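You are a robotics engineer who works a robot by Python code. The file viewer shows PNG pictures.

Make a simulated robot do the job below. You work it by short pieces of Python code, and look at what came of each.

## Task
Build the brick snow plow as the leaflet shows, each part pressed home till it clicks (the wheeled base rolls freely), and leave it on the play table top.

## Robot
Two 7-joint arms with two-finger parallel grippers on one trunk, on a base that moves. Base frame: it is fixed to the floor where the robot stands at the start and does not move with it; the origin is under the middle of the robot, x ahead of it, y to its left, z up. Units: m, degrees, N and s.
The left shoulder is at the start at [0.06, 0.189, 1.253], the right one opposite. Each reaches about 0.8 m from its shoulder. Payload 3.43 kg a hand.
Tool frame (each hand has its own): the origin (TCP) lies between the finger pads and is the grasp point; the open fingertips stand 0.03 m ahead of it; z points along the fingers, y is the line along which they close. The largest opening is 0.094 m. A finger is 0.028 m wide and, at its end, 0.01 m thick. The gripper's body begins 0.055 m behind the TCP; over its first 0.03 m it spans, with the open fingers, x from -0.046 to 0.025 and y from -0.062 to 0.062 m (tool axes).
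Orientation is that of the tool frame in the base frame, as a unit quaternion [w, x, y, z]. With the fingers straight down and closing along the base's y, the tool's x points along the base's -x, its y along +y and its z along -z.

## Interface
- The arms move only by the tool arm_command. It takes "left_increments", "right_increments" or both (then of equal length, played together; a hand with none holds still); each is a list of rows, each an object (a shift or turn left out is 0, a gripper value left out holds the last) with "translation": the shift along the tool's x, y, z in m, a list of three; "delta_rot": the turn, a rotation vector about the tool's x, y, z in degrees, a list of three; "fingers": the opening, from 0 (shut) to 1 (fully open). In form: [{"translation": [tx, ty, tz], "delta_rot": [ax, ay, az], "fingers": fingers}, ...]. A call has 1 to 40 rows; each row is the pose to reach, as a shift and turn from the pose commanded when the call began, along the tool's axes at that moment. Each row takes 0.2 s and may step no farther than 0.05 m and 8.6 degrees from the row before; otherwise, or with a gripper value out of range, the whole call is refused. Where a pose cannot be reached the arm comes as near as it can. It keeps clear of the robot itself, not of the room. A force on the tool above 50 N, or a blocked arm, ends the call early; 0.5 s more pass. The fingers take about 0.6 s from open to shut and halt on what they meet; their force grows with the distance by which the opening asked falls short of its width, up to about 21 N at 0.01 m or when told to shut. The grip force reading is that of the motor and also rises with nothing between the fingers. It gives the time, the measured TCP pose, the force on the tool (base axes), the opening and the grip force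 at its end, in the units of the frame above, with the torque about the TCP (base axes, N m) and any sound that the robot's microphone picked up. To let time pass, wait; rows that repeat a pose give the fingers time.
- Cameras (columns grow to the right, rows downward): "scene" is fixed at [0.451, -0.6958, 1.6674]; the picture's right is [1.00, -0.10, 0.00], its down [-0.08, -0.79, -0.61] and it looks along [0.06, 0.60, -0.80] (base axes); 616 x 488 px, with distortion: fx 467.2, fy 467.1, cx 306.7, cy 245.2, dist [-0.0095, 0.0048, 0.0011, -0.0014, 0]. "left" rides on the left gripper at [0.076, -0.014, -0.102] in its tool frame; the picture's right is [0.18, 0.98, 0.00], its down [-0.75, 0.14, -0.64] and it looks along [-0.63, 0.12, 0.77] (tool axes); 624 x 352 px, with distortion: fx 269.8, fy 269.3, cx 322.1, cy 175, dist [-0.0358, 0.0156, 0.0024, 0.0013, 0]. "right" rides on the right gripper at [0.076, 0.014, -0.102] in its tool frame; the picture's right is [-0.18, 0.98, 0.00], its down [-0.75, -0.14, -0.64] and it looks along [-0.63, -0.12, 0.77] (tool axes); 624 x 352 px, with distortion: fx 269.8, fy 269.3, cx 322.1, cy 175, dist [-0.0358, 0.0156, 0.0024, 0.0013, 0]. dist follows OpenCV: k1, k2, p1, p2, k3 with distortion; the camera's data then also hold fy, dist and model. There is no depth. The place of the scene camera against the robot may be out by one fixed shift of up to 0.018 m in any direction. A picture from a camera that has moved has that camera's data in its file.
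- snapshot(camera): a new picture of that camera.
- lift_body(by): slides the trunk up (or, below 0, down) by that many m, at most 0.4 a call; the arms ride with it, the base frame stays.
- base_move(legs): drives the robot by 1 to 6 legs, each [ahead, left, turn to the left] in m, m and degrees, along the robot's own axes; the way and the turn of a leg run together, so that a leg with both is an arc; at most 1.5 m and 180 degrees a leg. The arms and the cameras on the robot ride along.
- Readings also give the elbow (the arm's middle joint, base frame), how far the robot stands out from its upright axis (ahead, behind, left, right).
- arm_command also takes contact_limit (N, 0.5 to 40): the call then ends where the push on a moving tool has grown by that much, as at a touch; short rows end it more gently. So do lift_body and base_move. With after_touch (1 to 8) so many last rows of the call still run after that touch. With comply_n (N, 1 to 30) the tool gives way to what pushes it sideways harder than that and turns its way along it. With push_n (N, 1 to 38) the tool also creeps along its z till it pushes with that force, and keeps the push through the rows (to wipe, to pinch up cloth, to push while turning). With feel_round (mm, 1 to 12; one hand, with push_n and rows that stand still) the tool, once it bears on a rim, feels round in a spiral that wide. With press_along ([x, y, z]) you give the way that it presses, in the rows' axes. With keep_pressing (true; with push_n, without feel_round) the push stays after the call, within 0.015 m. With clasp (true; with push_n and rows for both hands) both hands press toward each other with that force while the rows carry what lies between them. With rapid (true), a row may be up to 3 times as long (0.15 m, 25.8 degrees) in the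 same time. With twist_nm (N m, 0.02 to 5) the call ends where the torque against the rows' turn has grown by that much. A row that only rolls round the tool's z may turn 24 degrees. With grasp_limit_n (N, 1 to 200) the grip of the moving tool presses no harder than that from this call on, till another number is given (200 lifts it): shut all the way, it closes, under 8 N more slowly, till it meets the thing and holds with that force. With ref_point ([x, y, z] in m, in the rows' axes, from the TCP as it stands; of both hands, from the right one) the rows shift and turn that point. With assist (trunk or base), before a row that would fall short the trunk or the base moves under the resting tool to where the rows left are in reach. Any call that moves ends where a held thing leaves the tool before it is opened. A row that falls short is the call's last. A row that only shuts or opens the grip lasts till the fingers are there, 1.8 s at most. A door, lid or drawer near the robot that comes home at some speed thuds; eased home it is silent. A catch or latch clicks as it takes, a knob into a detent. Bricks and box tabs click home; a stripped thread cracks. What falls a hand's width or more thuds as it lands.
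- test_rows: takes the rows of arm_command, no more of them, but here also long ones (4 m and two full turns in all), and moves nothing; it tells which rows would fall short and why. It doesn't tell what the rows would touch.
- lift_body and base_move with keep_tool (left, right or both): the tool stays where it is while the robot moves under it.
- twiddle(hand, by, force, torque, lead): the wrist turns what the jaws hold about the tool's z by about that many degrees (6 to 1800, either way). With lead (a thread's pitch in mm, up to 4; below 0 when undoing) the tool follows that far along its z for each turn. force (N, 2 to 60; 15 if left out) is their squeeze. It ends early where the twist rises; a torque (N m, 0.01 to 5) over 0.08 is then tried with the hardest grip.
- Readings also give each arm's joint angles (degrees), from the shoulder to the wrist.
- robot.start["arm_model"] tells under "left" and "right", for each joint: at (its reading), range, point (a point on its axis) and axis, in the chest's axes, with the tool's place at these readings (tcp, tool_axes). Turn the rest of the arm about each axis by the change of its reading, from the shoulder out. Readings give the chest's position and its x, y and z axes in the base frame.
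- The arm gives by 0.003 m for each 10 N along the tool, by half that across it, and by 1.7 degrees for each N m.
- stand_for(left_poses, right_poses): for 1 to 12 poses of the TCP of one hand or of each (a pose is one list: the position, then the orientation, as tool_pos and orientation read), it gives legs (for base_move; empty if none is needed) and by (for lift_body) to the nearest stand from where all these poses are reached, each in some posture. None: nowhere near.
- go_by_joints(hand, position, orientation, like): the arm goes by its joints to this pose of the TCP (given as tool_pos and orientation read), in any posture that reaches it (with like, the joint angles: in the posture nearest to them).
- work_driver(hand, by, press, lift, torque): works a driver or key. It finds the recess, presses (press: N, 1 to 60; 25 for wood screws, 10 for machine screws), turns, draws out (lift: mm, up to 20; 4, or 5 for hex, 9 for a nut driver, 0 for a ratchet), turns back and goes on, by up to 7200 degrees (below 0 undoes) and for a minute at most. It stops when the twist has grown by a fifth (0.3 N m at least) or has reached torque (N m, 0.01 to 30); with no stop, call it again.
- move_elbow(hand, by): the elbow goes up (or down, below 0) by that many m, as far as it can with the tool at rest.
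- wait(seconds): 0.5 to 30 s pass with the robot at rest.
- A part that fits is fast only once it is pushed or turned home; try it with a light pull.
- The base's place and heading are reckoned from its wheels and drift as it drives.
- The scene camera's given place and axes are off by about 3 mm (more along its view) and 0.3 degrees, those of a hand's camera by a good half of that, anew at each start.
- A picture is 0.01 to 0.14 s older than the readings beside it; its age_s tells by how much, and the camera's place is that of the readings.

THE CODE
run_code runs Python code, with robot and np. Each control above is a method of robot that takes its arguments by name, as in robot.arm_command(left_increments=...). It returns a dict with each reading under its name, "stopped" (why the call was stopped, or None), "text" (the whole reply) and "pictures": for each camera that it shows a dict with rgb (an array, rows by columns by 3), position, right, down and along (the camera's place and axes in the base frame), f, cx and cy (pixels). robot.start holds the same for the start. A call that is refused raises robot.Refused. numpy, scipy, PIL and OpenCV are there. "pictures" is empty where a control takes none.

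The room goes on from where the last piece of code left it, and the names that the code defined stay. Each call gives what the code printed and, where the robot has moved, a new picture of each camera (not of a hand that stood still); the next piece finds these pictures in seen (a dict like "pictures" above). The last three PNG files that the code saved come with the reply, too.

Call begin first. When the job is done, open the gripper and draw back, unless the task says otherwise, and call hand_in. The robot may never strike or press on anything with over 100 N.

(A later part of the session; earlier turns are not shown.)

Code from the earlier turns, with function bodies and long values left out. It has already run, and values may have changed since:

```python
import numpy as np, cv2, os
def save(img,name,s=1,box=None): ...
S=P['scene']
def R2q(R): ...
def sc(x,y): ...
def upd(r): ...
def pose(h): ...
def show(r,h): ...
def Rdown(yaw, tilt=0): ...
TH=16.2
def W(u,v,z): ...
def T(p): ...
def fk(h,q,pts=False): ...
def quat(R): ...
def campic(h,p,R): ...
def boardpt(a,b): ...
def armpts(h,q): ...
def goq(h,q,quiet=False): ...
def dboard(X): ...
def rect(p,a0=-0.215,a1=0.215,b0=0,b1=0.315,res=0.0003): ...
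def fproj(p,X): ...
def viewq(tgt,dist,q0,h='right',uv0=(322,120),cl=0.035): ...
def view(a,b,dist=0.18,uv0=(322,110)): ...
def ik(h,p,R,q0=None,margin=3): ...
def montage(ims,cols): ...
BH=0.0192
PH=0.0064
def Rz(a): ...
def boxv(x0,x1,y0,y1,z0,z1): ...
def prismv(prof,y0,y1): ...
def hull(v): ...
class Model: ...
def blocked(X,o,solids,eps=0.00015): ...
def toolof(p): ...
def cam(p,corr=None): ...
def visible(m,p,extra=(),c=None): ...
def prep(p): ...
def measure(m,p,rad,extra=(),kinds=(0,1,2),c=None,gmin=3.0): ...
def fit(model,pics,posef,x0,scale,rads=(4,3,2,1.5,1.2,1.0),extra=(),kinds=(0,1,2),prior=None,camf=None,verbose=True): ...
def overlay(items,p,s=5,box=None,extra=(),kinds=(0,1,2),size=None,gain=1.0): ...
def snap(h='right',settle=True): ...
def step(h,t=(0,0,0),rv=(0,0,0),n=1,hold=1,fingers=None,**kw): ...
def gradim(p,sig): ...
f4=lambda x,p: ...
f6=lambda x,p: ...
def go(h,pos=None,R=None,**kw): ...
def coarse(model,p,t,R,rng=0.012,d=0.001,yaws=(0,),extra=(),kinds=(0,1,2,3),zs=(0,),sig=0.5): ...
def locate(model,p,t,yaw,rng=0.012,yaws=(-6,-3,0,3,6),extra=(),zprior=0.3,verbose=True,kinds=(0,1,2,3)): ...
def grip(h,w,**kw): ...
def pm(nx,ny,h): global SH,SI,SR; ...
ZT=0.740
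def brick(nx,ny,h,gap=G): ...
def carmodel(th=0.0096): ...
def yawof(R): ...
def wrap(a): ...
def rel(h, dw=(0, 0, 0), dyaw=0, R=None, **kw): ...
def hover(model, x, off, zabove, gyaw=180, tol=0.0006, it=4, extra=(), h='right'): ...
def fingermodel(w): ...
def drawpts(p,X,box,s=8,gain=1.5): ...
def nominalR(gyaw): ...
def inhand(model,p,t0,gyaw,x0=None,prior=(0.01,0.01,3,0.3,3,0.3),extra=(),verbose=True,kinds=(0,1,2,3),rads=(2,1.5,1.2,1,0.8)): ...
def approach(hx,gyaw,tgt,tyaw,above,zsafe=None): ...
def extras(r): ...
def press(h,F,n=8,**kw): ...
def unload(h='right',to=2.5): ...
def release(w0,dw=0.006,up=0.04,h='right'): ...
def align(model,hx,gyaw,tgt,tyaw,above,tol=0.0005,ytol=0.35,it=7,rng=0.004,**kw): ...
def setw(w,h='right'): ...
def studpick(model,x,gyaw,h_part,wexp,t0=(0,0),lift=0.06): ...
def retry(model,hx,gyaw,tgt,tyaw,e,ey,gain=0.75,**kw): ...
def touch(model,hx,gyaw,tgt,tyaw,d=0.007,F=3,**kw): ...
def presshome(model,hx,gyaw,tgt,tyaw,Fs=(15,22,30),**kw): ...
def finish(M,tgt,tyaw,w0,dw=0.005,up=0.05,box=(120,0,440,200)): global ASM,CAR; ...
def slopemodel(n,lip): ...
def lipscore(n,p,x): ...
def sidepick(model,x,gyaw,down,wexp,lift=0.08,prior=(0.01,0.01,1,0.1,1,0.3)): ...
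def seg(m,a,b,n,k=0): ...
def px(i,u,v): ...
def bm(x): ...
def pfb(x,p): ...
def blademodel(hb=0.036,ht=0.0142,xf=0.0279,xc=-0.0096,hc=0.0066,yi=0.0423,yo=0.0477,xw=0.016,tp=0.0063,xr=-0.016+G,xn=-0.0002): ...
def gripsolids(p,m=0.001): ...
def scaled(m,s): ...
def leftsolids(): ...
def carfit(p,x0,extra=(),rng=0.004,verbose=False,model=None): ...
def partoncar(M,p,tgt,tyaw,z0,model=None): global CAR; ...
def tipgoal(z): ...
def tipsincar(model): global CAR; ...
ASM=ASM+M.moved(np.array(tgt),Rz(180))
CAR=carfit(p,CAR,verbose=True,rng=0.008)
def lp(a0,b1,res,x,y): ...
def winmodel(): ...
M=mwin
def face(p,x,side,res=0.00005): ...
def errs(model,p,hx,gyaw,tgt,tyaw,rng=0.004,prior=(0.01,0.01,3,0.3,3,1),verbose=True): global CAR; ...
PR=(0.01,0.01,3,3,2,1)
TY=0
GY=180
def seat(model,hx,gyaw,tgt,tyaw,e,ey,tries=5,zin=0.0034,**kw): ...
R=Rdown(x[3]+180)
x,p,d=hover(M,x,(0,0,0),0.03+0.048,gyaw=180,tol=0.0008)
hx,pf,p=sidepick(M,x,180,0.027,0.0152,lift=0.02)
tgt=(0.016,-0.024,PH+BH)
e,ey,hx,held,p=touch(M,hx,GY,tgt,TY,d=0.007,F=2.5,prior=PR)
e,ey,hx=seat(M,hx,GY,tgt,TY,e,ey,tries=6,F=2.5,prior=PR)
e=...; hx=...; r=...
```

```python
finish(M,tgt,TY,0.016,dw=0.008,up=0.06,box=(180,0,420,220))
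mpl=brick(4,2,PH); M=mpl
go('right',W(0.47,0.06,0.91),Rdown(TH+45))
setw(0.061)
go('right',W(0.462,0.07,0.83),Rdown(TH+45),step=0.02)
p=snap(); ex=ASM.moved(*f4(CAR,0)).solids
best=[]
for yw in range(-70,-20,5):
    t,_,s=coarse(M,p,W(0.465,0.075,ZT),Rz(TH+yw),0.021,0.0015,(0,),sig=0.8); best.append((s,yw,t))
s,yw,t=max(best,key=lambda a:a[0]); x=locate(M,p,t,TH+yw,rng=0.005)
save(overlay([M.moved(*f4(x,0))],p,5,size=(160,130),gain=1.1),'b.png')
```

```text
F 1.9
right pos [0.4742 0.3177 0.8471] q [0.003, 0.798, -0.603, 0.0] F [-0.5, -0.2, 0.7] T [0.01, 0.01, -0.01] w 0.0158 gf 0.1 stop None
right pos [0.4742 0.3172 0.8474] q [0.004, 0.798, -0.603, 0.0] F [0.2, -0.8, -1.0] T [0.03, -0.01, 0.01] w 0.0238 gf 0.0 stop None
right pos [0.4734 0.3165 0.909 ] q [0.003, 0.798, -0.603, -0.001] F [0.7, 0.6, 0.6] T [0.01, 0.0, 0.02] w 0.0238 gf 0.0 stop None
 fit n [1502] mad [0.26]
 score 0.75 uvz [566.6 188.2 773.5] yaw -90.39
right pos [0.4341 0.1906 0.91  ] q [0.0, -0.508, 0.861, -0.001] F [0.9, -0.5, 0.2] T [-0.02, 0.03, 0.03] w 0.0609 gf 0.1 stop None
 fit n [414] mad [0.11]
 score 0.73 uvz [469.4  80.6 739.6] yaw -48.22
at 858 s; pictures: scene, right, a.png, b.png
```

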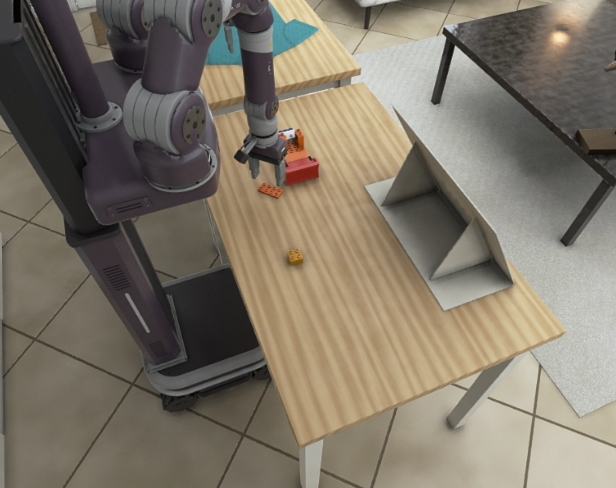

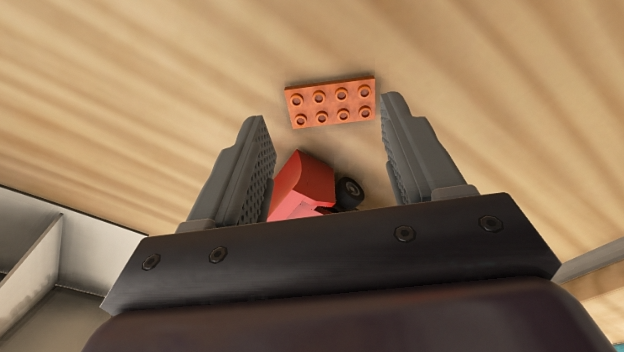

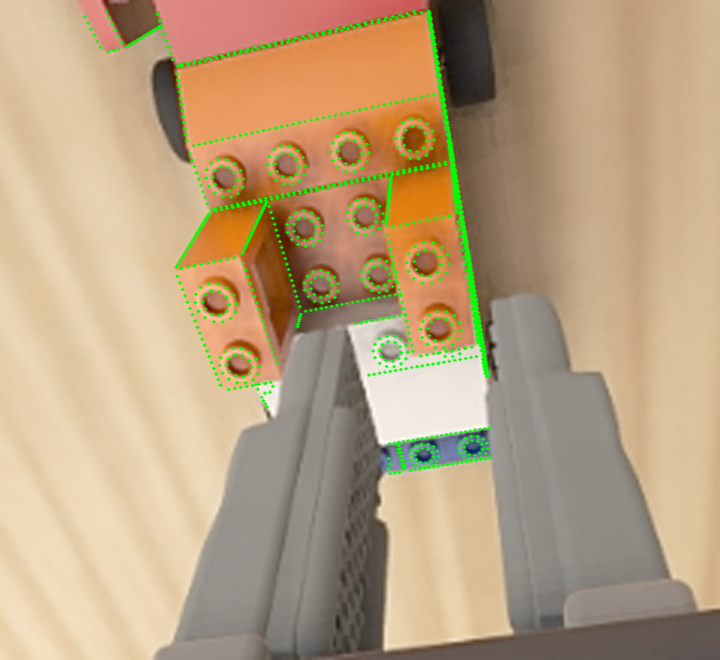

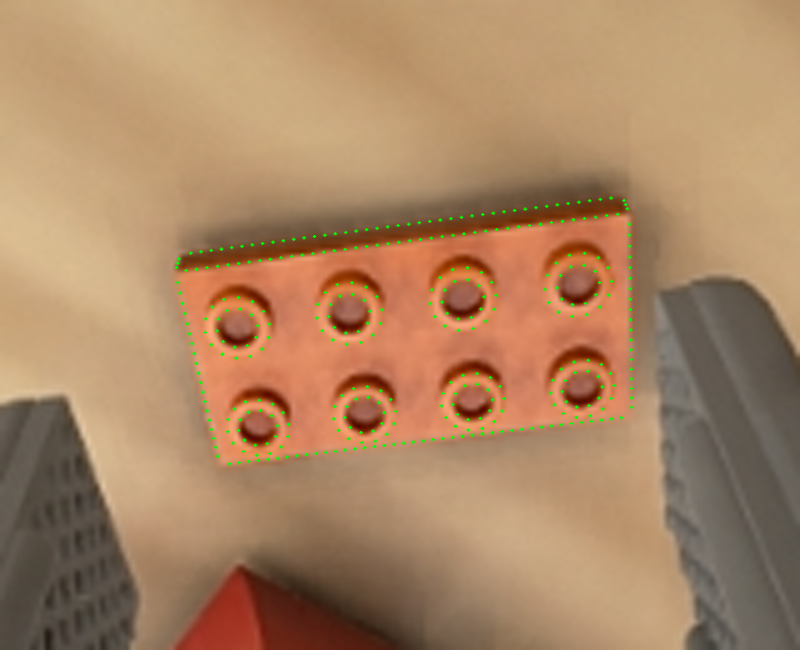

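```python
R=Rdown(x[3]+90); go('right',[x[0],x[1],ZT+PH+0.03+0.011],R,step=0.01,contact_limit=4)
x,p,d=hover(M,x,(0,0,0),0.03+PH+0.008,gyaw=90)
hx,pf,p=studpick(M,x,90,PH,0.0566,lift=0.13)
save(overlay([M.moved(*pf(hx,p))],p,5,box=(230,60,420,190),gain=1.1),'a.png')
```

```text
hover err uvz [-0.36  0.19 -3.59] yaw -0.37 tilt [-0.08  0.16] partz 0.7398
 hover err uvz [ 0.45 -0.13  0.09] yaw 0.14 tilt [-0.09  0.09] partz 0.7394
right pos [0.4285 0.2086 0.7754] q [-0.001, -0.484, 0.875, 0.001] F [-0.3, 0.8, 0.0] T [0.02, -0.05, -0.01] w 0.0609 gf 0.1 stop stopped in row 22 (right hand): the force on the tool changed by as much as was asked; the commanded pose now lies on the row's line, as far along as the tool got
part in tool [ 1.02  0.28 36.18] expect z 36.4
right pos [0.4285 0.2091 0.7766] q [-0.001, -0.484, 0.875, 0.001] F [1.1, -0.4, 2.7] T [-0.03, -0.06, -0.02] w 0.0567 gf 21.0 stop None
 fit n [357] mad [0.15]
 in hand mm [ 0.64 -0.2  36.36] yaw,roll,pitch [-0.21  0.02 -0.37]
at 871 s; pictures: scene, right, a.png
```

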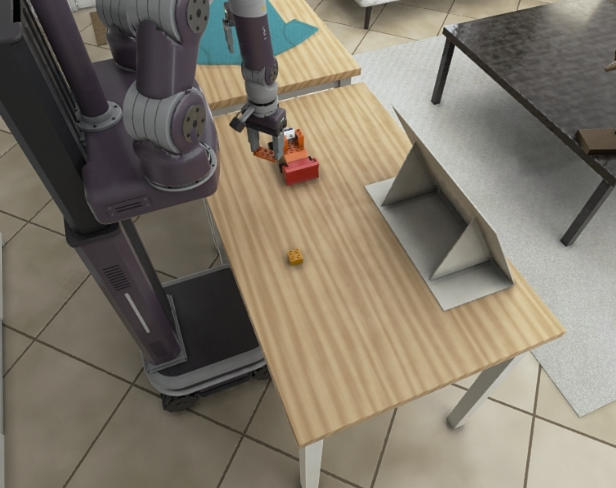

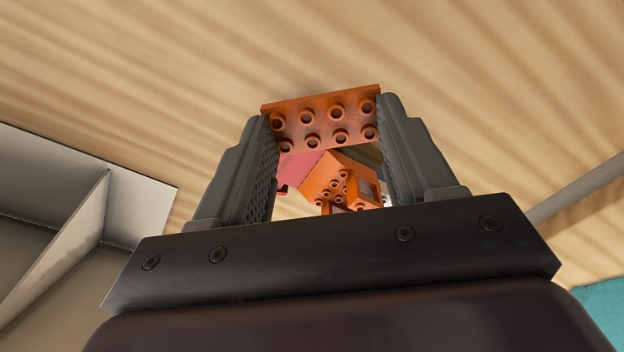

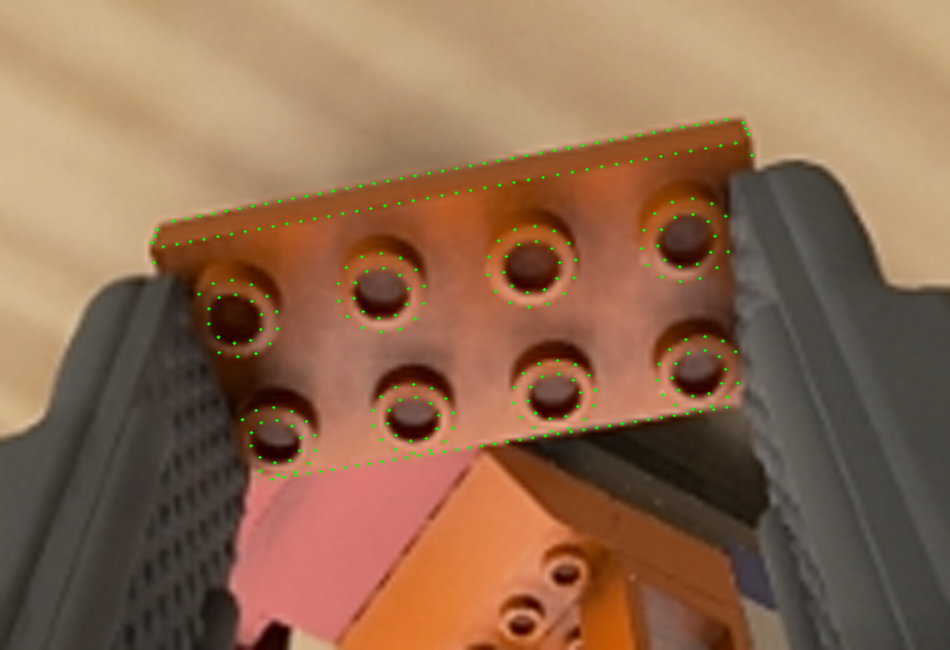

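```python
ANCH=hx.copy(); PR=(0.01,0.01,3,0.3,3,1)
tgt=(0.016,0,PH+3*BH); TY=90; GY=90
approach(hx,GY,tgt,TY,0.02,zsafe=0.91)
e,ey,hx,held,p=align(M,hx,GY,tgt,TY,0.014,rng=0.008,tol=0.001,prior=PR)
e,ey,hx,held,p=align(M,hx,GY,tgt,TY,0.0068,prior=PR)
save(overlay([ASM.moved(*f4(CAR,0)),held],p,4,box=(200,0,440,220),gain=1.1),'a.png')
```

```text
part-target (car x,y,z) mm [ 0.    0.61 21.74] yaw 0.15 lean [-0.1   0.11] | hand [ 0.77 -0.2  36.38] [-0.24  0.01  0.22] | car [566.6 189.  771.7] -90.32
 part-target (car x,y,z) mm [ 0.65  0.16 13.52] yaw 0.16 lean [-0.07  0.08] | hand [ 0.78 -0.2  36.36] [-0.23  0.02  0.23] | car [567.  189.  772.3] -90.29
 part-target (car x,y,z) mm [ 0.62  0.18 13.51] yaw 0.17 lean [-0.07  0.07] | hand [ 0.77 -0.2  36.37] [-0.24  0.01  0.24] | car [567.  189.  772.3] -90.29
 part-target (car x,y,z) mm [0.2  0.34 7.61] yaw 0.15 lean [0.01 0.2 ] | hand [ 0.77 -0.19 36.37] [-0.22  0.01  0.19] | car [567.  187.8 772.1] -90.24
at 878 s; pictures: scene, right, a.png
```

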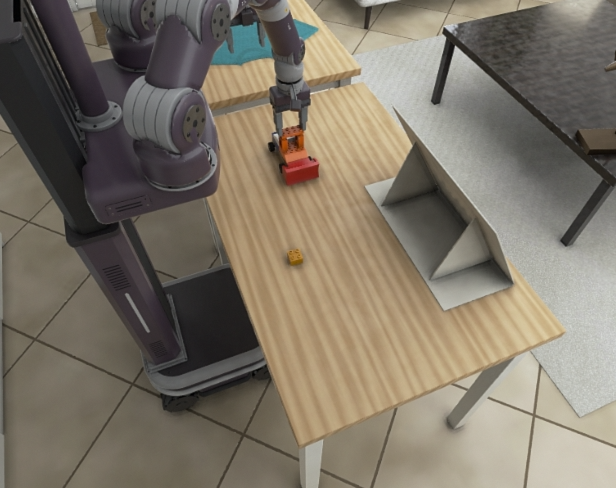

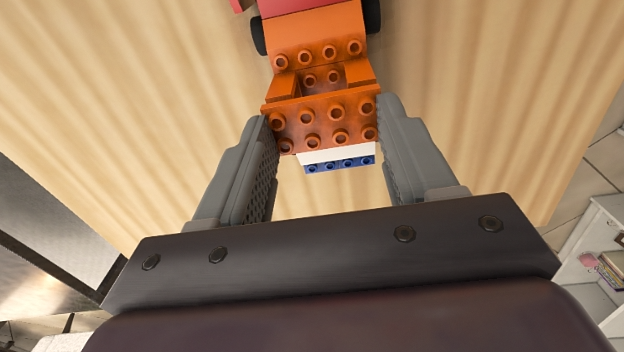

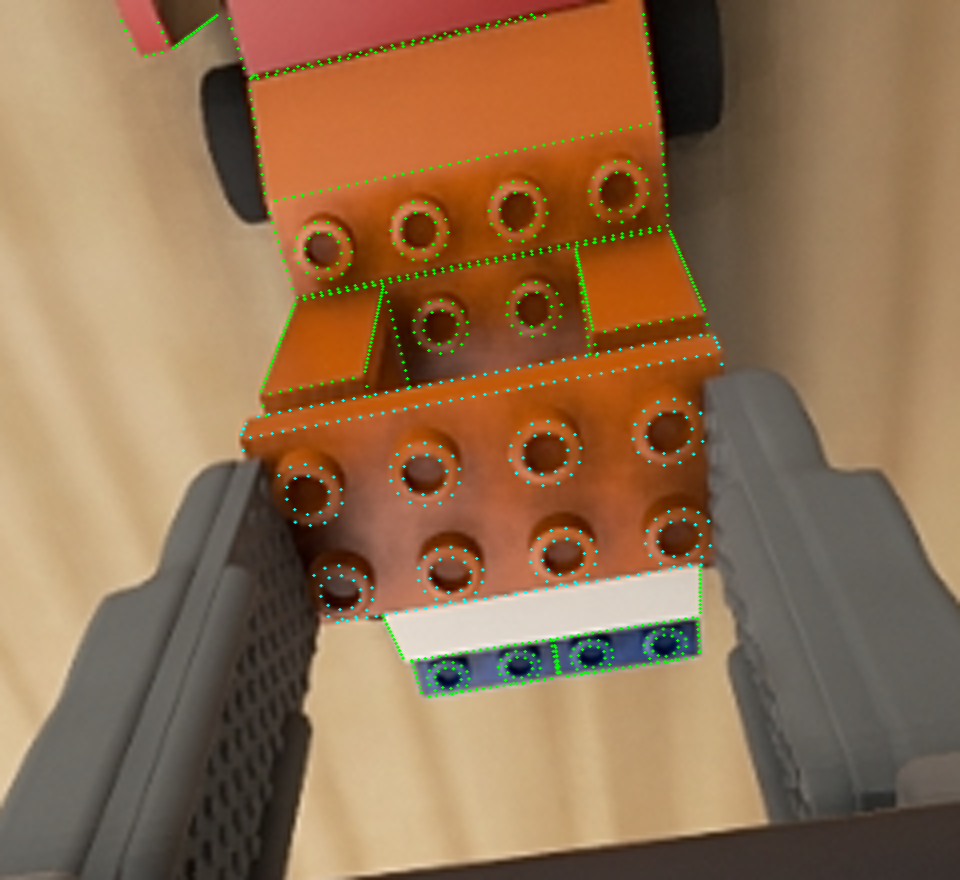

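```python
e,ey,hx,held,p=touch(M,hx,GY,tgt,TY,d=0.0075,F=2.5,prior=PR)
e,ey,hx=seat(M,hx,GY,tgt,TY,e,ey,tries=6,F=2.5,prior=PR)
if e[2]<0.0041 and np.abs(e[:2]).max()<0.0006:
    r,e,hx=presshome(M,hx,GY,tgt,TY,Fs=(13,17),prior=PR)
```

```text
touch stopped in row 11  [0.1, 0.6, -0.5] {}
 part-target (car x,y,z) mm [-0.11  0.15  2.97] yaw 0.05 lean [-0.03  0.07] | hand [ 0.78 -0.19 36.36] [-0.21  0.01  0.22] | car [567.  188.5 772.3] -90.19
right pos [0.4969 0.3251 0.8733] q [0.0, 0.798, -0.603, -0.002] F [-2.6, -1.4, 11.2] T [-0.09, 0.07, 0.02] w 0.0567 gf 21.4 stop None
{'heard': 'click'}
 part-target (car x,y,z) mm [-0.24  0.35 -0.45] yaw 0.12 lean [-0.14  0.05] | hand [ 0.77 -0.18 36.36] [-0.23  0.01  0.27] | car [567.4 189.2 772.1] -90.32
at 883 s; pictures: scene, right
```

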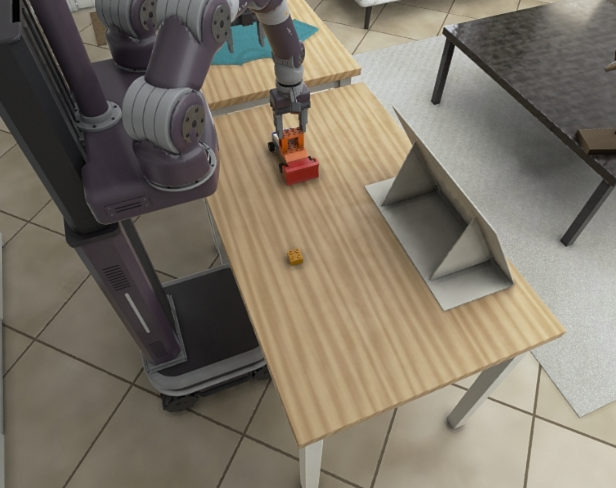

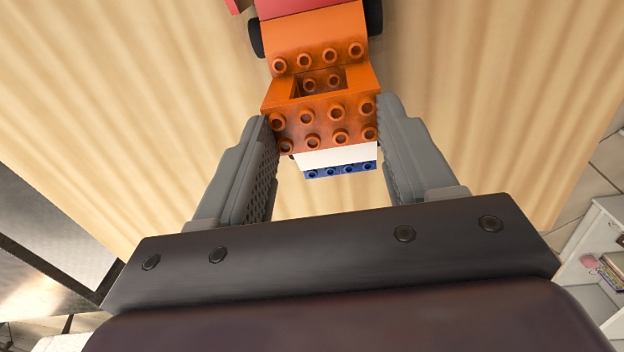

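```python
finish(M,tgt,TY,0.057,up=0.05,box=(200,0,440,220))
m22=brick(2,2,BH); M=m22
go('right',W(0.53,-0.02,0.93),Rdown(TH+90))
go('right',W(0.46,-0.155,0.86),Rdown(TH+75))
setw(0.029)
go('right',W(0.455,-0.155,0.83),Rdown(TH+75),step=0.02)
p=snap(); best=[]
for yw in range(-135,-45,5):
    t,_,s=coarse(M,p,W(0.452,-0.153,ZT),Rz(TH+yw),0.021,0.0015,(0,),sig=0.8); best.append((s,yw,t))
s,yw,t=max(best,key=lambda a:a[0]); x=locate(M,p,t,TH+yw,rng=0.005)
save(overlay([M.moved(*f4(x,0))],p,6,size=(130,120),gain=1.1),'b.png')
```

```text
F 1.5
right pos [0.4952 0.3243 0.8724] q [-0.001, 0.798, -0.603, 0.0] F [0.9, 1.3, 2.0] T [0.02, -0.08, 0.05] w 0.0571 gf 3.0 stop None
right pos [0.4957 0.3238 0.8721] q [0.0, 0.798, -0.603, -0.001] F [0.9, 0.1, -0.5] T [-0.01, -0.04, 0.05] w 0.0633 gf 2.5 stop None
right pos [0.4957 0.3236 0.9222] q [-0.001, 0.798, -0.603, 0.0] F [-0.3, 0.0, 0.8] T [0.0, 0.0, -0.02] w 0.0626 gf 0.0 stop None
 fit n [1206] mad [0.22]
 score 0.67 uvz [567.  189.  772.9] yaw -90.26
right pos [ 0.4846 -0.0203  0.8624] q [0.003, 0.713, -0.701, -0.003] F [0.6, 0.3, -0.1] T [0.0, -0.01, 0.01] w 0.0296 gf 0.1 stop None
 fit n [247] mad [0.2]
 score 0.71 uvz [ 450.4 -159.8  740.2] yaw -94.85
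at 898 s; pictures: scene, right, a.png, b.png
```

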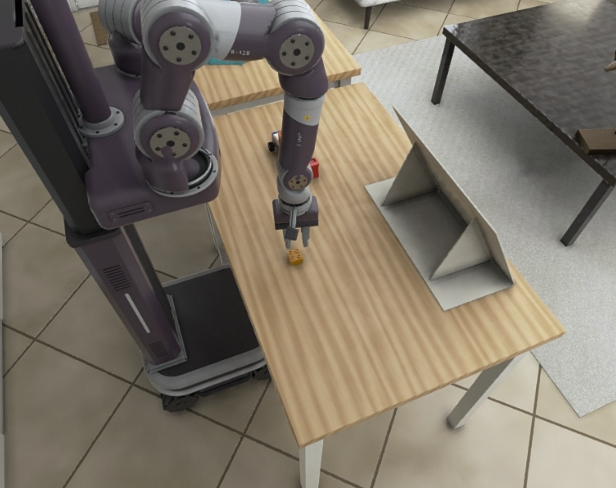

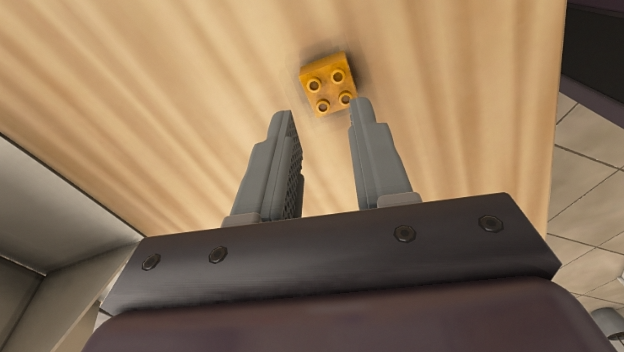

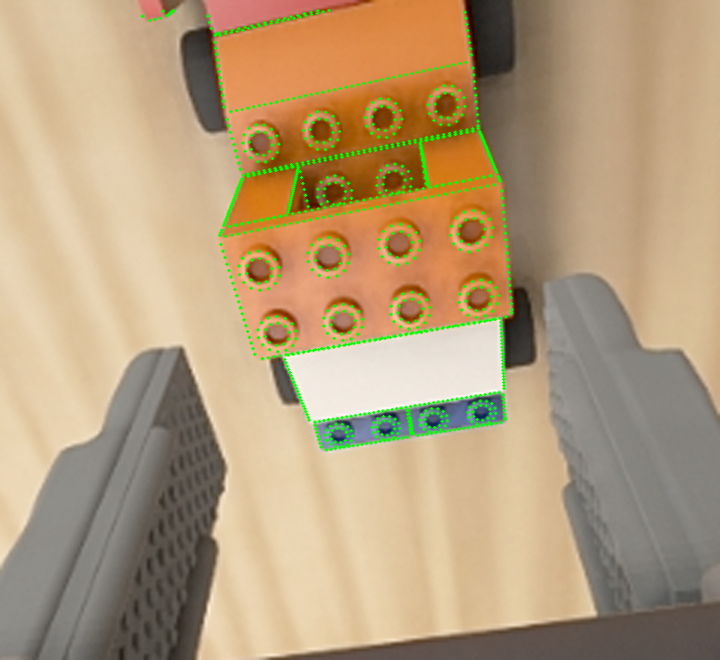

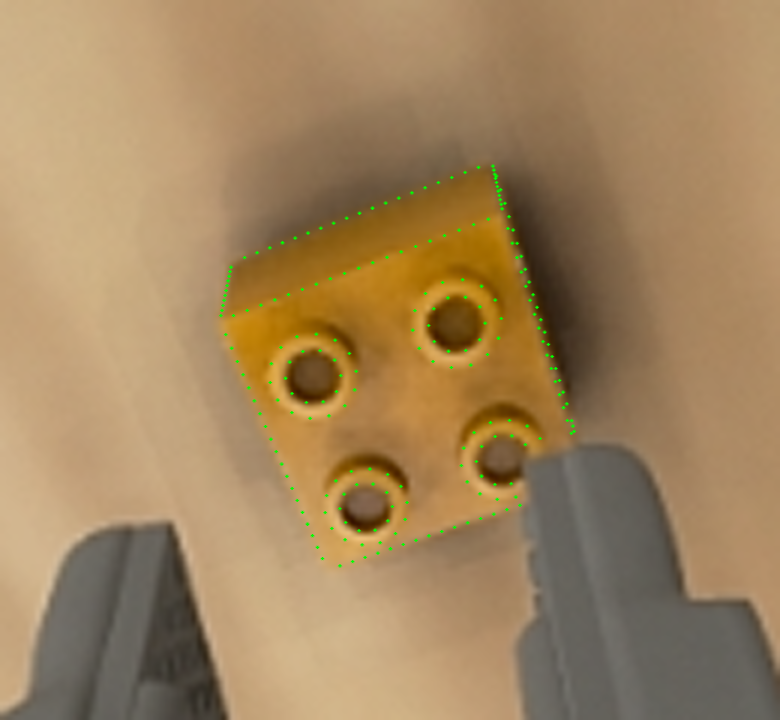

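```python
R=Rdown(x[3]+180); go('right',[x[0],x[1],ZT+BH+0.03+0.011],R,step=0.01)
x,p,d=hover(M,x,(0,0,0),0.03+BH+0.008,gyaw=180)
hx,pf,p=studpick(M,x,180,BH,0.0246,lift=0.10)
save(overlay([M.moved(*pf(hx,p))],p,6,box=(250,50,400,180),gain=1.1),'a.png')
ANCH=hx.copy(); PR=(0.01,0.01,3,1,3,1)
tgt=(0.016,0,2*PH+3*BH); TY=0; GY=180
go('right',W(0.53,-0.04,0.93),Rdown(TH+90),step=0.03)
approach(hx,GY,tgt,TY,0.02,zsafe=0.93)
e,ey,hx,held,p=align(M,hx,GY,tgt,TY,0.014,rng=0.008,tol=0.001,prior=PR)
e,ey,hx,held,p=align(M,hx,GY,tgt,TY,0.0068,prior=PR)
save(overlay([ASM.moved(*f4(CAR,0)),held],p,4,box=(200,0,440,220),gain=1.1),'b.png')
```

```text
hover err uvz [ 2.17  2.73 -4.2 ] yaw 0.36 tilt [0.23 0.6 ] partz 0.7413
 hover err uvz [-0.33 -0.08  0.24] yaw -0.23 tilt [ 0.04 -0.05] partz 0.7407
right pos [ 0.4769 -0.0267  0.7892] q [0.001, 0.776, -0.63, 0.001] F [0.0, -0.8, 0.2] T [-0.04, -0.02, -0.03] w 0.0296 gf 0.1 stop stopped in row 19 (right hand): the force on the tool changed by as much as was asked; the commanded pose now lies on the row's line, as far along as the tool got
part in tool [ 0.24  0.75 49.14] expect z 49.199999999999996
right pos [ 0.4767 -0.0267  0.7891] q [0.002, 0.776, -0.63, 0.001] F [0.2, 0.0, 0.7] T [0.0, 0.0, -0.03] w 0.0249 gf 21.2 stop None
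 fit n [175] mad [0.12]
 in hand mm [ 0.23 -0.09 49.16] yaw,roll,pitch [-0.09 -0.25  0.04]
 part-target (car x,y,z) mm [ 0.52 -0.92 20.07] yaw 0.10 lean [-0.12  0.3 ] | hand [ 0.17 -0.06 49.15] [-0.11 -0.26  0.09] | car [566.7 188.4 772.9] -90.30
 part-target (car x,y,z) mm [-0.21  0.17 14.74] yaw 0.12 lean [-0.   0.3] | hand [ 0.27 -0.09 48.9 ] [-0.07 -0.25  0.05] | car [566.8 188.6 772.7] -90.36
 part-target (car x,y,z) mm [-0.25  0.16 14.68] yaw 0.16 lean [-0.01  0.29] | hand [ 0.24 -0.08 48.97] [-0.09 -0.24  0.05] | car [566.9 188.5 772.7] -90.38
 part-target (car x,y,z) mm [0.04 0.43 6.82] yaw 0.12 lean [0.04 0.3 ] | hand [ 0.46 -0.07 48.41] [-0.09 -0.23 -0.06] | car [566.3 188.4 773.3] -90.25
at 918 s; pictures: scene, right, a.png, b.png
```

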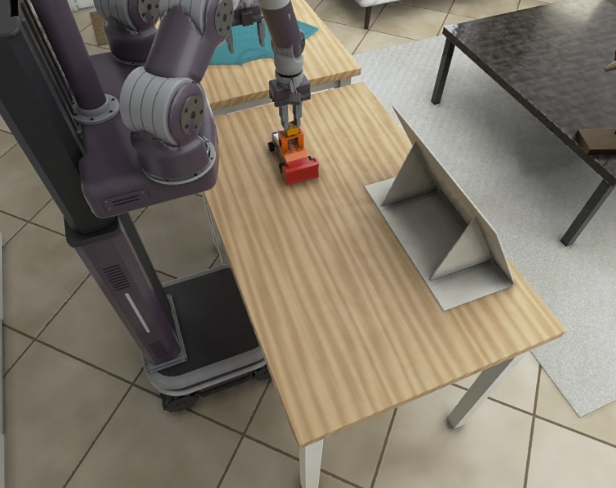

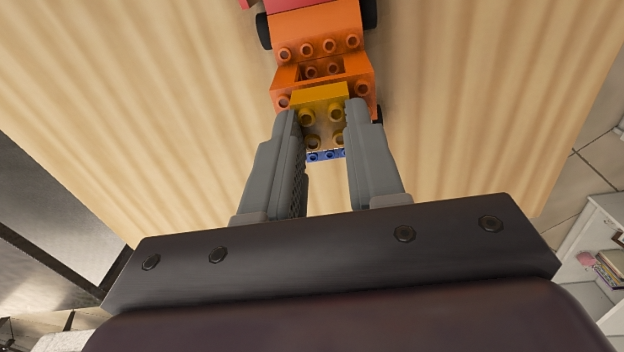

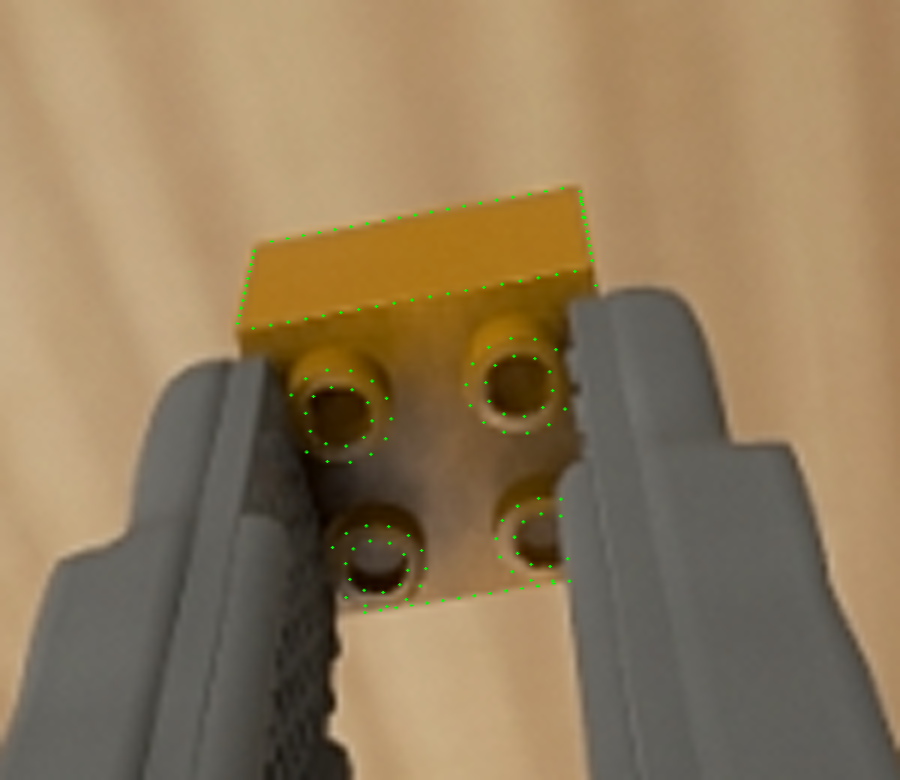

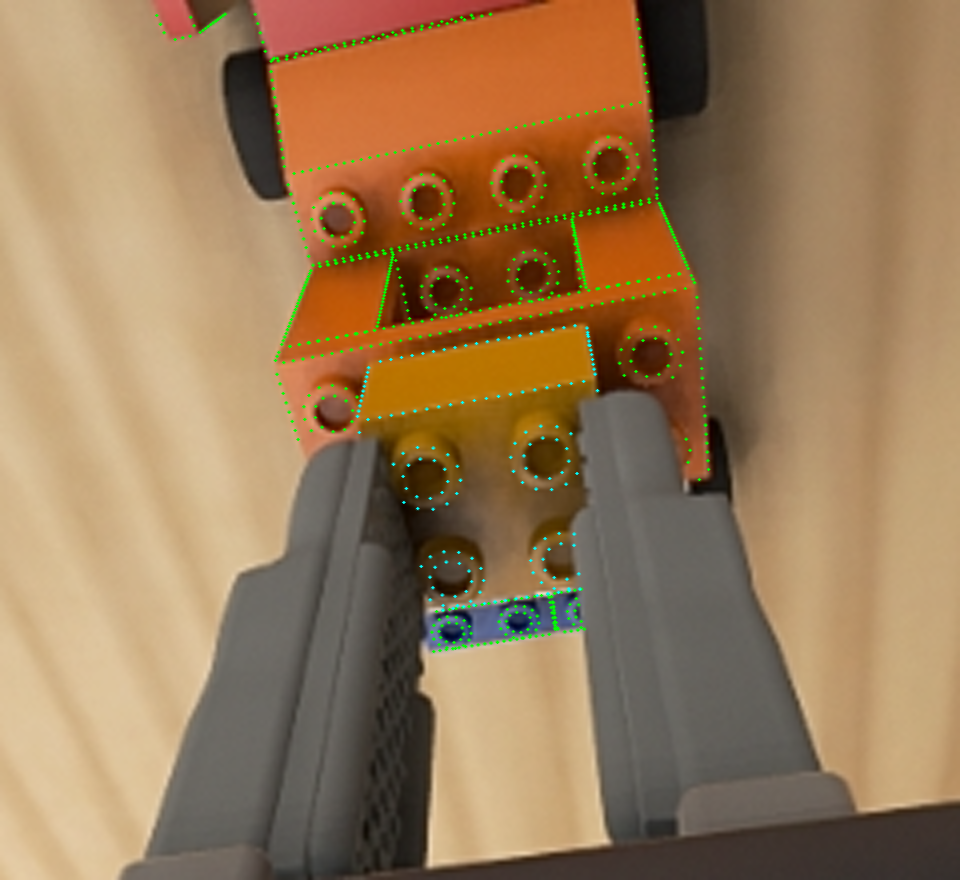

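```python
PR=(0.01,0.01,20,1,3,1)
e,ey,hx,held,p=touch(M,hx,GY,tgt,TY,d=0.007,F=2.5,prior=PR)
e,ey,hx=seat(M,hx,GY,tgt,TY,e,ey,tries=6,F=2.5,prior=PR)
if e[2]<0.0041 and np.abs(e[:2]).max()<0.0006:
    r,e,hx=presshome(M,hx,GY,tgt,TY,Fs=(13,17),prior=PR)
```

```text
touch stopped in row 11  [-1.0, -0.8, -0.9] {}
 part-target (car x,y,z) mm [-0.22 -0.13  2.52] yaw 0.30 lean [-0.32  0.44] | hand [ 0.25 -0.11 49.16] [-0.04 -0.24  0.25] | car [566.4 189.2 773. ] -90.49
right pos [0.4958 0.3263 0.8915] q [0.001, 0.798, -0.603, -0.001] F [-2.2, -0.5, 12.5] T [-0.05, 0.11, 0.0] w 0.0249 gf 21.1 stop None
{'heard': 'click'}
 part-target (car x,y,z) mm [-0.12 -0.19 -0.65] yaw 0.21 lean [-0.31  0.31] | hand [ 0.34 -0.11 49.16] [-0.06 -0.25  0.44] | car [567.  190.7 771.8] -90.34
at 923 s; pictures: scene, right
```

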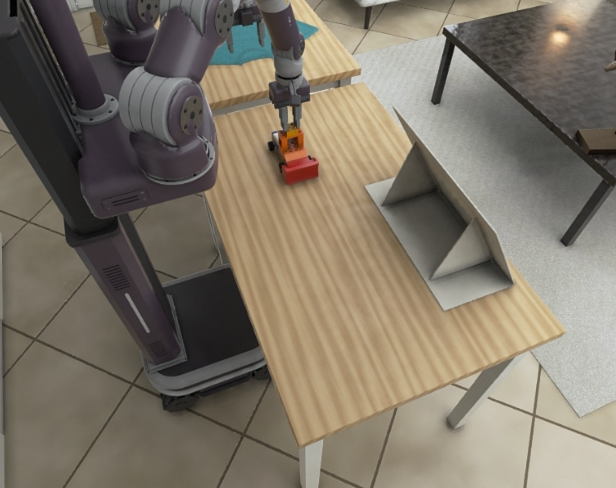

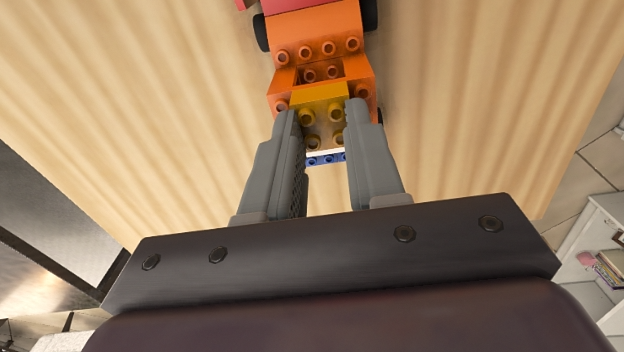

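```python
finish(M,tgt,TY,0.025,up=0.05,box=(200,0,440,220))
grip('right',0.094)
go('right',W(0.60,0.10,0.95),Rdown(TH+90))
go('right',W(0.66,0.13,0.94),Rdown(TH+170))
go('right',W(0.665,0.17,0.87),Rdown(TH+180),step=0.02)
pf_=snap(); CAR=carfit(pf_,CAR,verbose=True,rng=0.006)
save(cv2.rotate(pf_['rgb'][20:230,170:470],cv2.ROTATE_180),'b.png',4)
go('right',W(0.665,0.15,0.95),Rdown(TH+170),step=0.02)
go('right',W(0.56,0.02,0.95),Rdown(TH+60))
```

```text
F 3.9
right pos [0.4962 0.3262 0.8922] q [0.002, 0.799, -0.602, -0.002] F [1.1, 0.2, -0.8] T [0.03, -0.06, -0.02] w 0.0255 gf 3.1 stop None
right pos [0.4962 0.3259 0.8922] q [0.002, 0.799, -0.602, 0.0] F [-0.2, 0.6, 0.1] T [0.0, -0.05, 0.0] w 0.0301 gf 0.2 stop None
right pos [0.4948 0.3256 0.9401] q [0.003, 0.799, -0.602, -0.001] F [0.1, 0.5, 0.5] T [-0.02, -0.01, 0.02] w 0.03 gf 0.0 stop None
 fit n [1168] mad [0.22]
 score 0.66 uvz [568.3 189.8 771.7] yaw -90.33
right pos [0.4964 0.3253 0.9407] q [-0.001, 0.799, -0.602, 0.0] F [-0.2, 0.3, 0.3] T [-0.04, 0.01, 0.0] w 0.0939 gf 0.0 stop None
 fit n [1196] mad [0.25]
 score 0.71 uvz [567.6 189.2 774. ] yaw -90.39
at 946 s; pictures: scene, right, a.png, b.png
```

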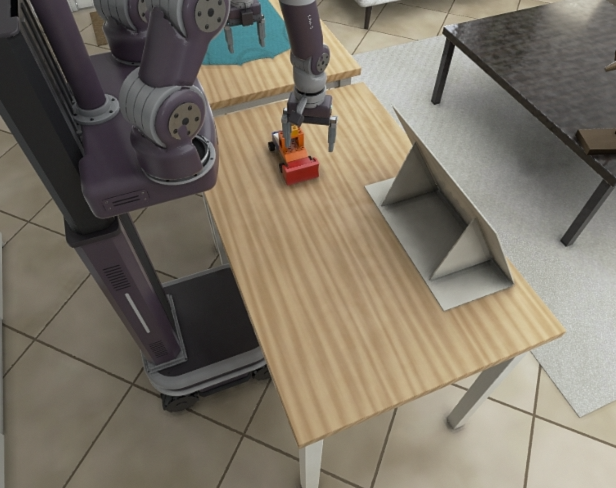

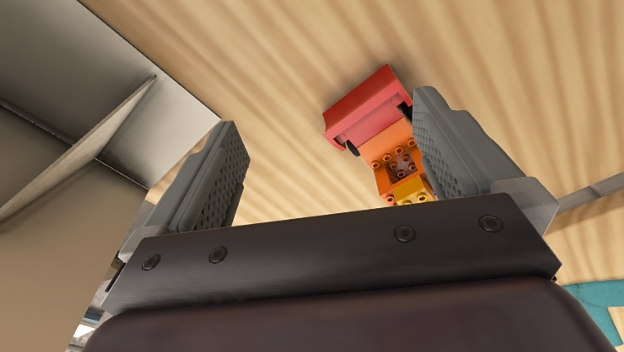

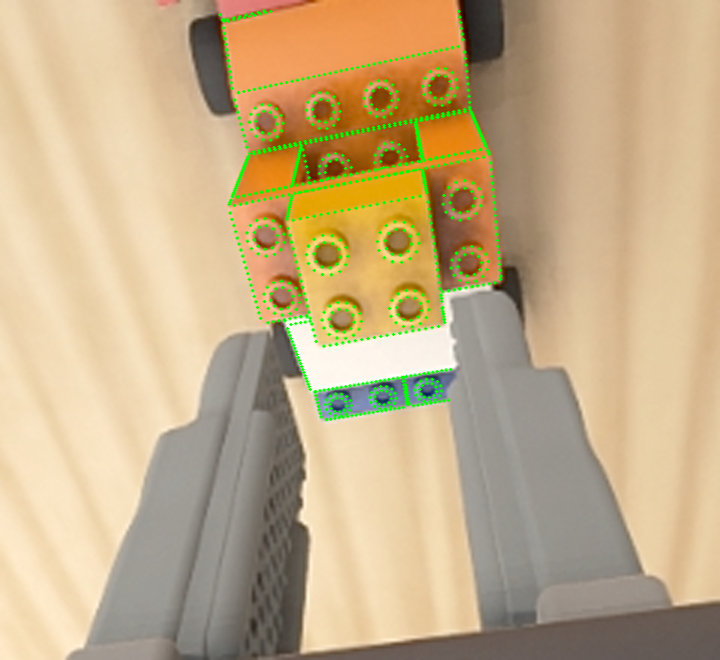

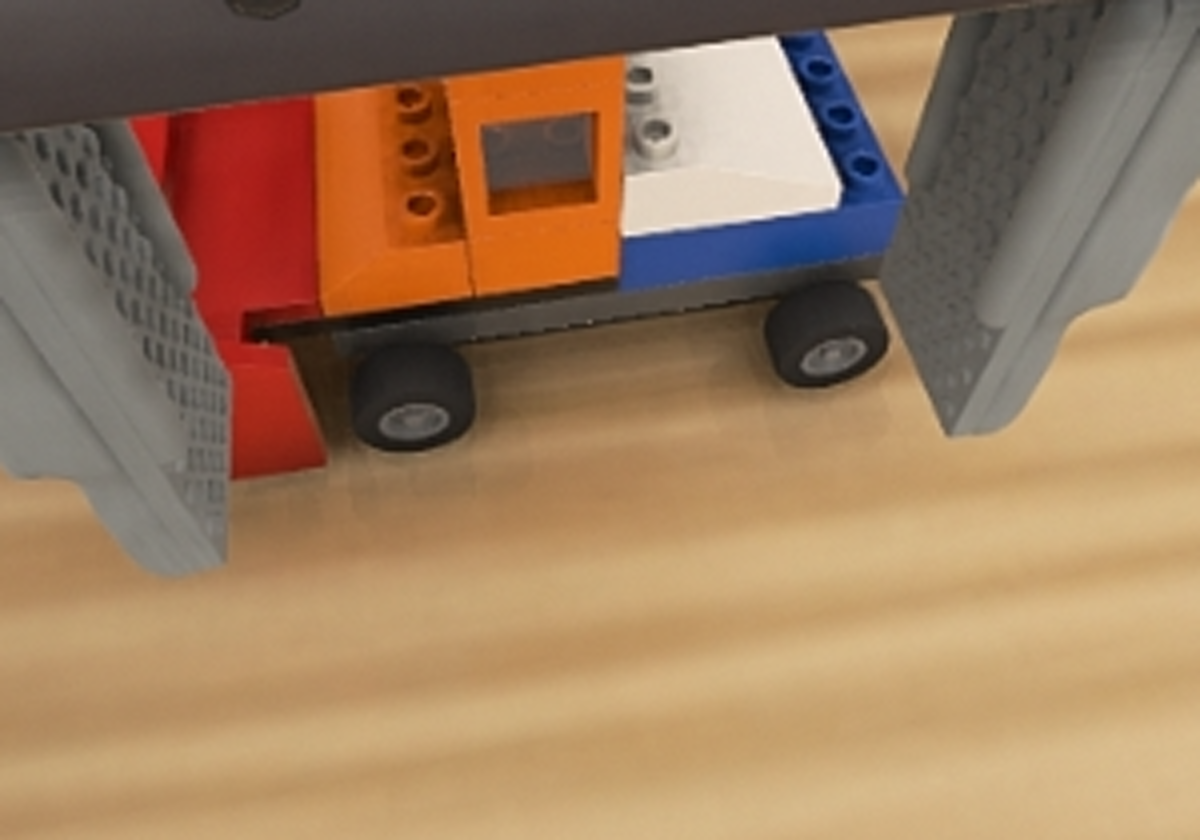

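```python
go('right',W(0.53,0.0,0.95),Rdown(TH))
r=upd(robot.base_move(legs=[[-0.16,0,0]])); print(r['stopped'],T(r['chest position']))
c0=CAR[:3]+Rz(CAR[3])@[0.018,0,0.035]
R=Rdown(TH+10,-38); pos=c0-R[:,2]*0.10-R[:,0]*(-0.025); print(T(pos),T(R[:,2]))
go('right',pos+[0,0,0.05],R); go('right',pos,R,step=0.02)
pn=snap(); CAR=carfit(pn,CAR,verbose=True,rng=0.008)
save(cv2.rotate(pn['rgb'][10:220,170:470],cv2.ROTATE_180),'b.png',4.5)
save(cv2.rotate(overlay([ASM.moved(*f4(CAR,0))],pn,4,box=(170,10,470,220)),cv2.ROTATE_180),'a.png')
```

```text
None [0.0286 0.0606 1.2248]
[0.4874 0.1571 0.8724] [ 0.6063  0.1069 -0.788 ]
 fit n [1921] mad [0.23]
 score 0.61 uvz [566.8 187.9 771.7] yaw -90.32
at 953 s; pictures: scene, right, left, b.png, a.png
```

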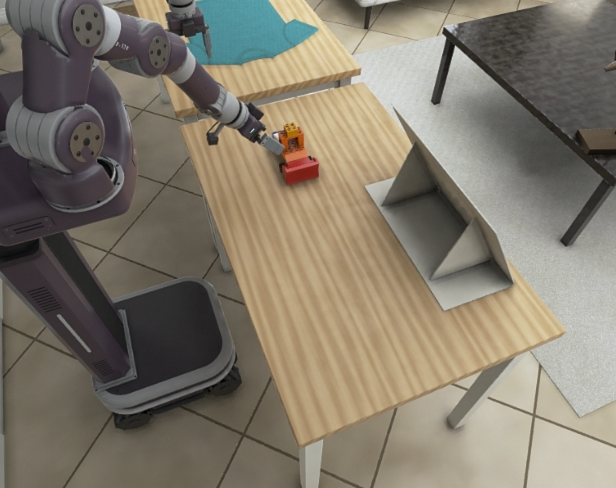

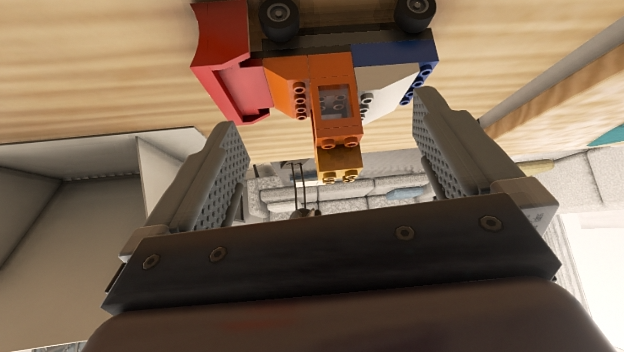

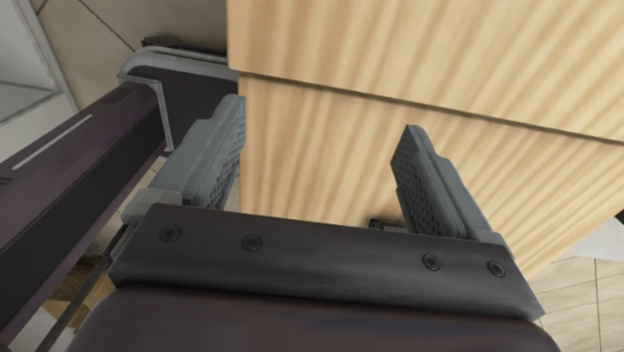

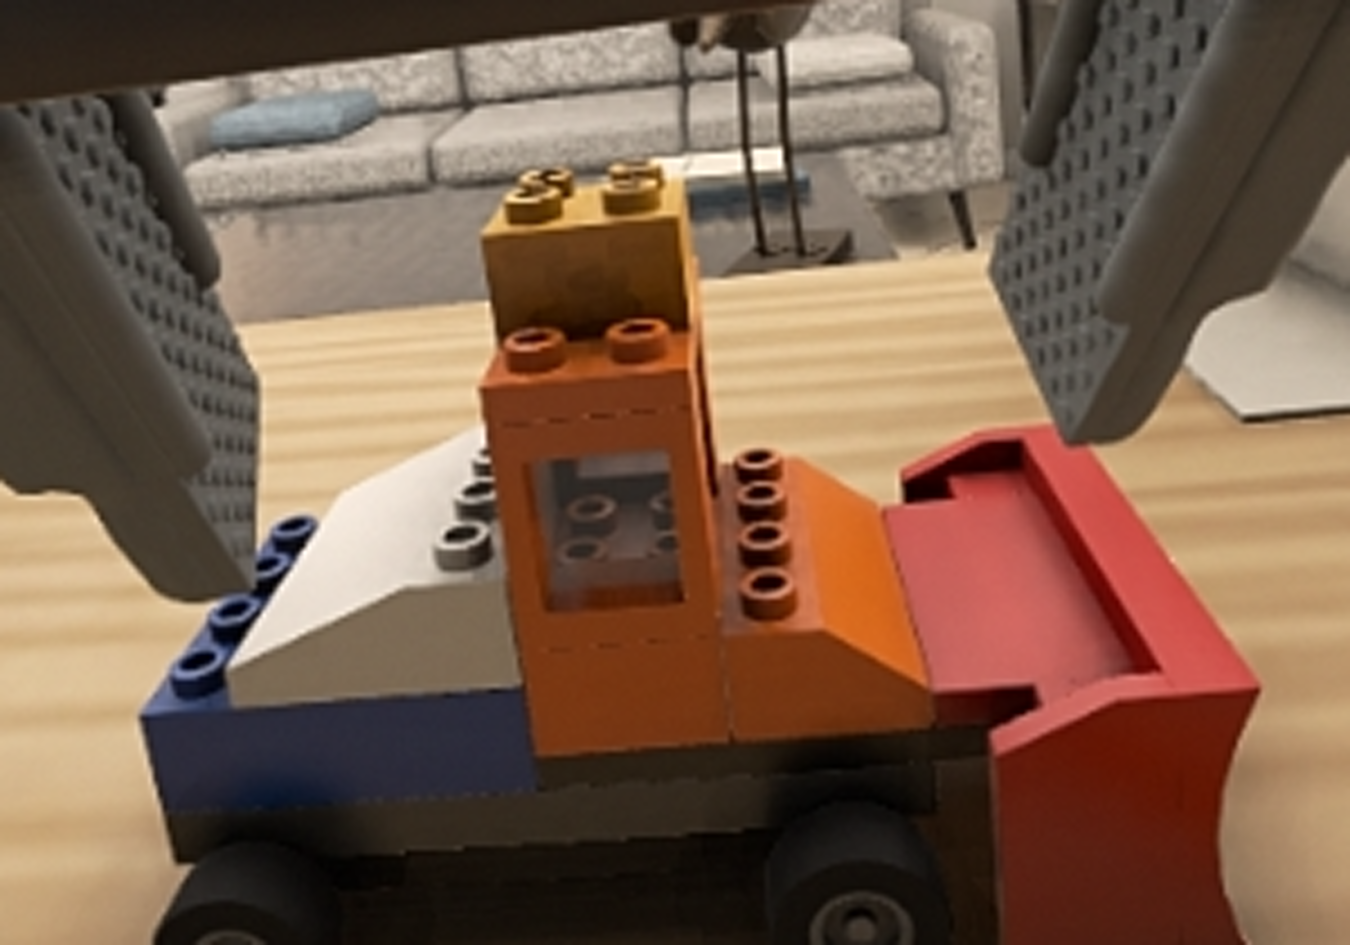

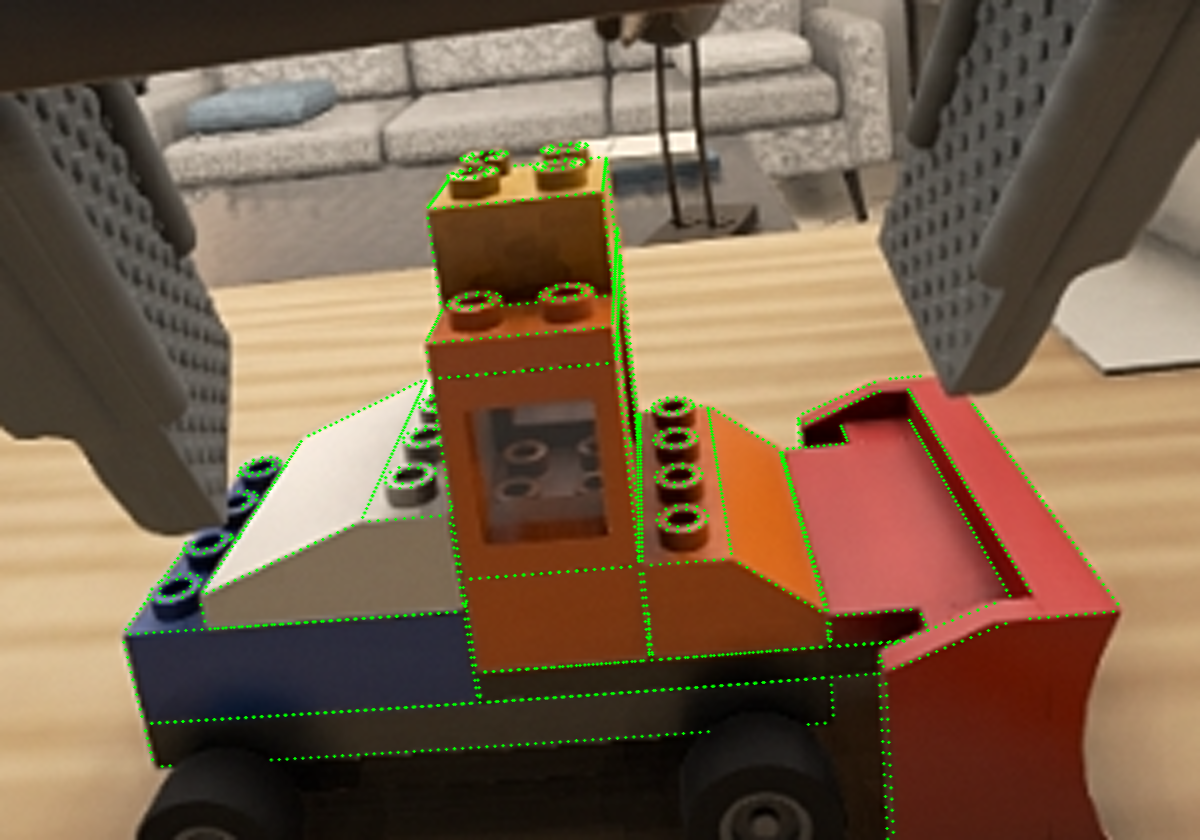

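```python
p0,R0=pose('right'); go('right',p0-R0[:,2]*0.04+[0,0,0.04],R0,step=0.02)
go('right',W(0.40,-0.15,1.02),Rdown(TH))
grip('left',0.094)
go('left',W(0.38,0.36,1.02),Rdown(TH))
r=upd(robot.wait(seconds=3)); print(r['text'])
sn=robot.snapshot(camera='scene')['pictures']['scene']
save(np.hstack([S['rgb'][70:460,230:600],sn['rgb'][70:460,230:600]]),'a.png',2)
```

```text
right hand would fall short: row 7 (row 7: the arm can't take that pose from this posture; short by 0.01 m and 1.0 degrees; another posture of the arm reaches the last pose; with assist the robot looks for a place from which the rows are in reach)
Traceback (most recent call last):
  File "code111", line 3, in <module>
    go('right',W(0.40,-0.15,1.02),Rdown(TH))
    ~~^^^^^^^^^^^^^^^^^^^^^^^^^^^^^^^^^^^^^^
  File "code26", line 6, in go
    if 'every row' not in t: print(t); raise RuntimeError('not reachable')
                                       ^^^^^^^^^^^^^^^^^^^^^^^^^^^^^^^^^^^
RuntimeError: not reachable
at 954 s; pictures: scene, right
```

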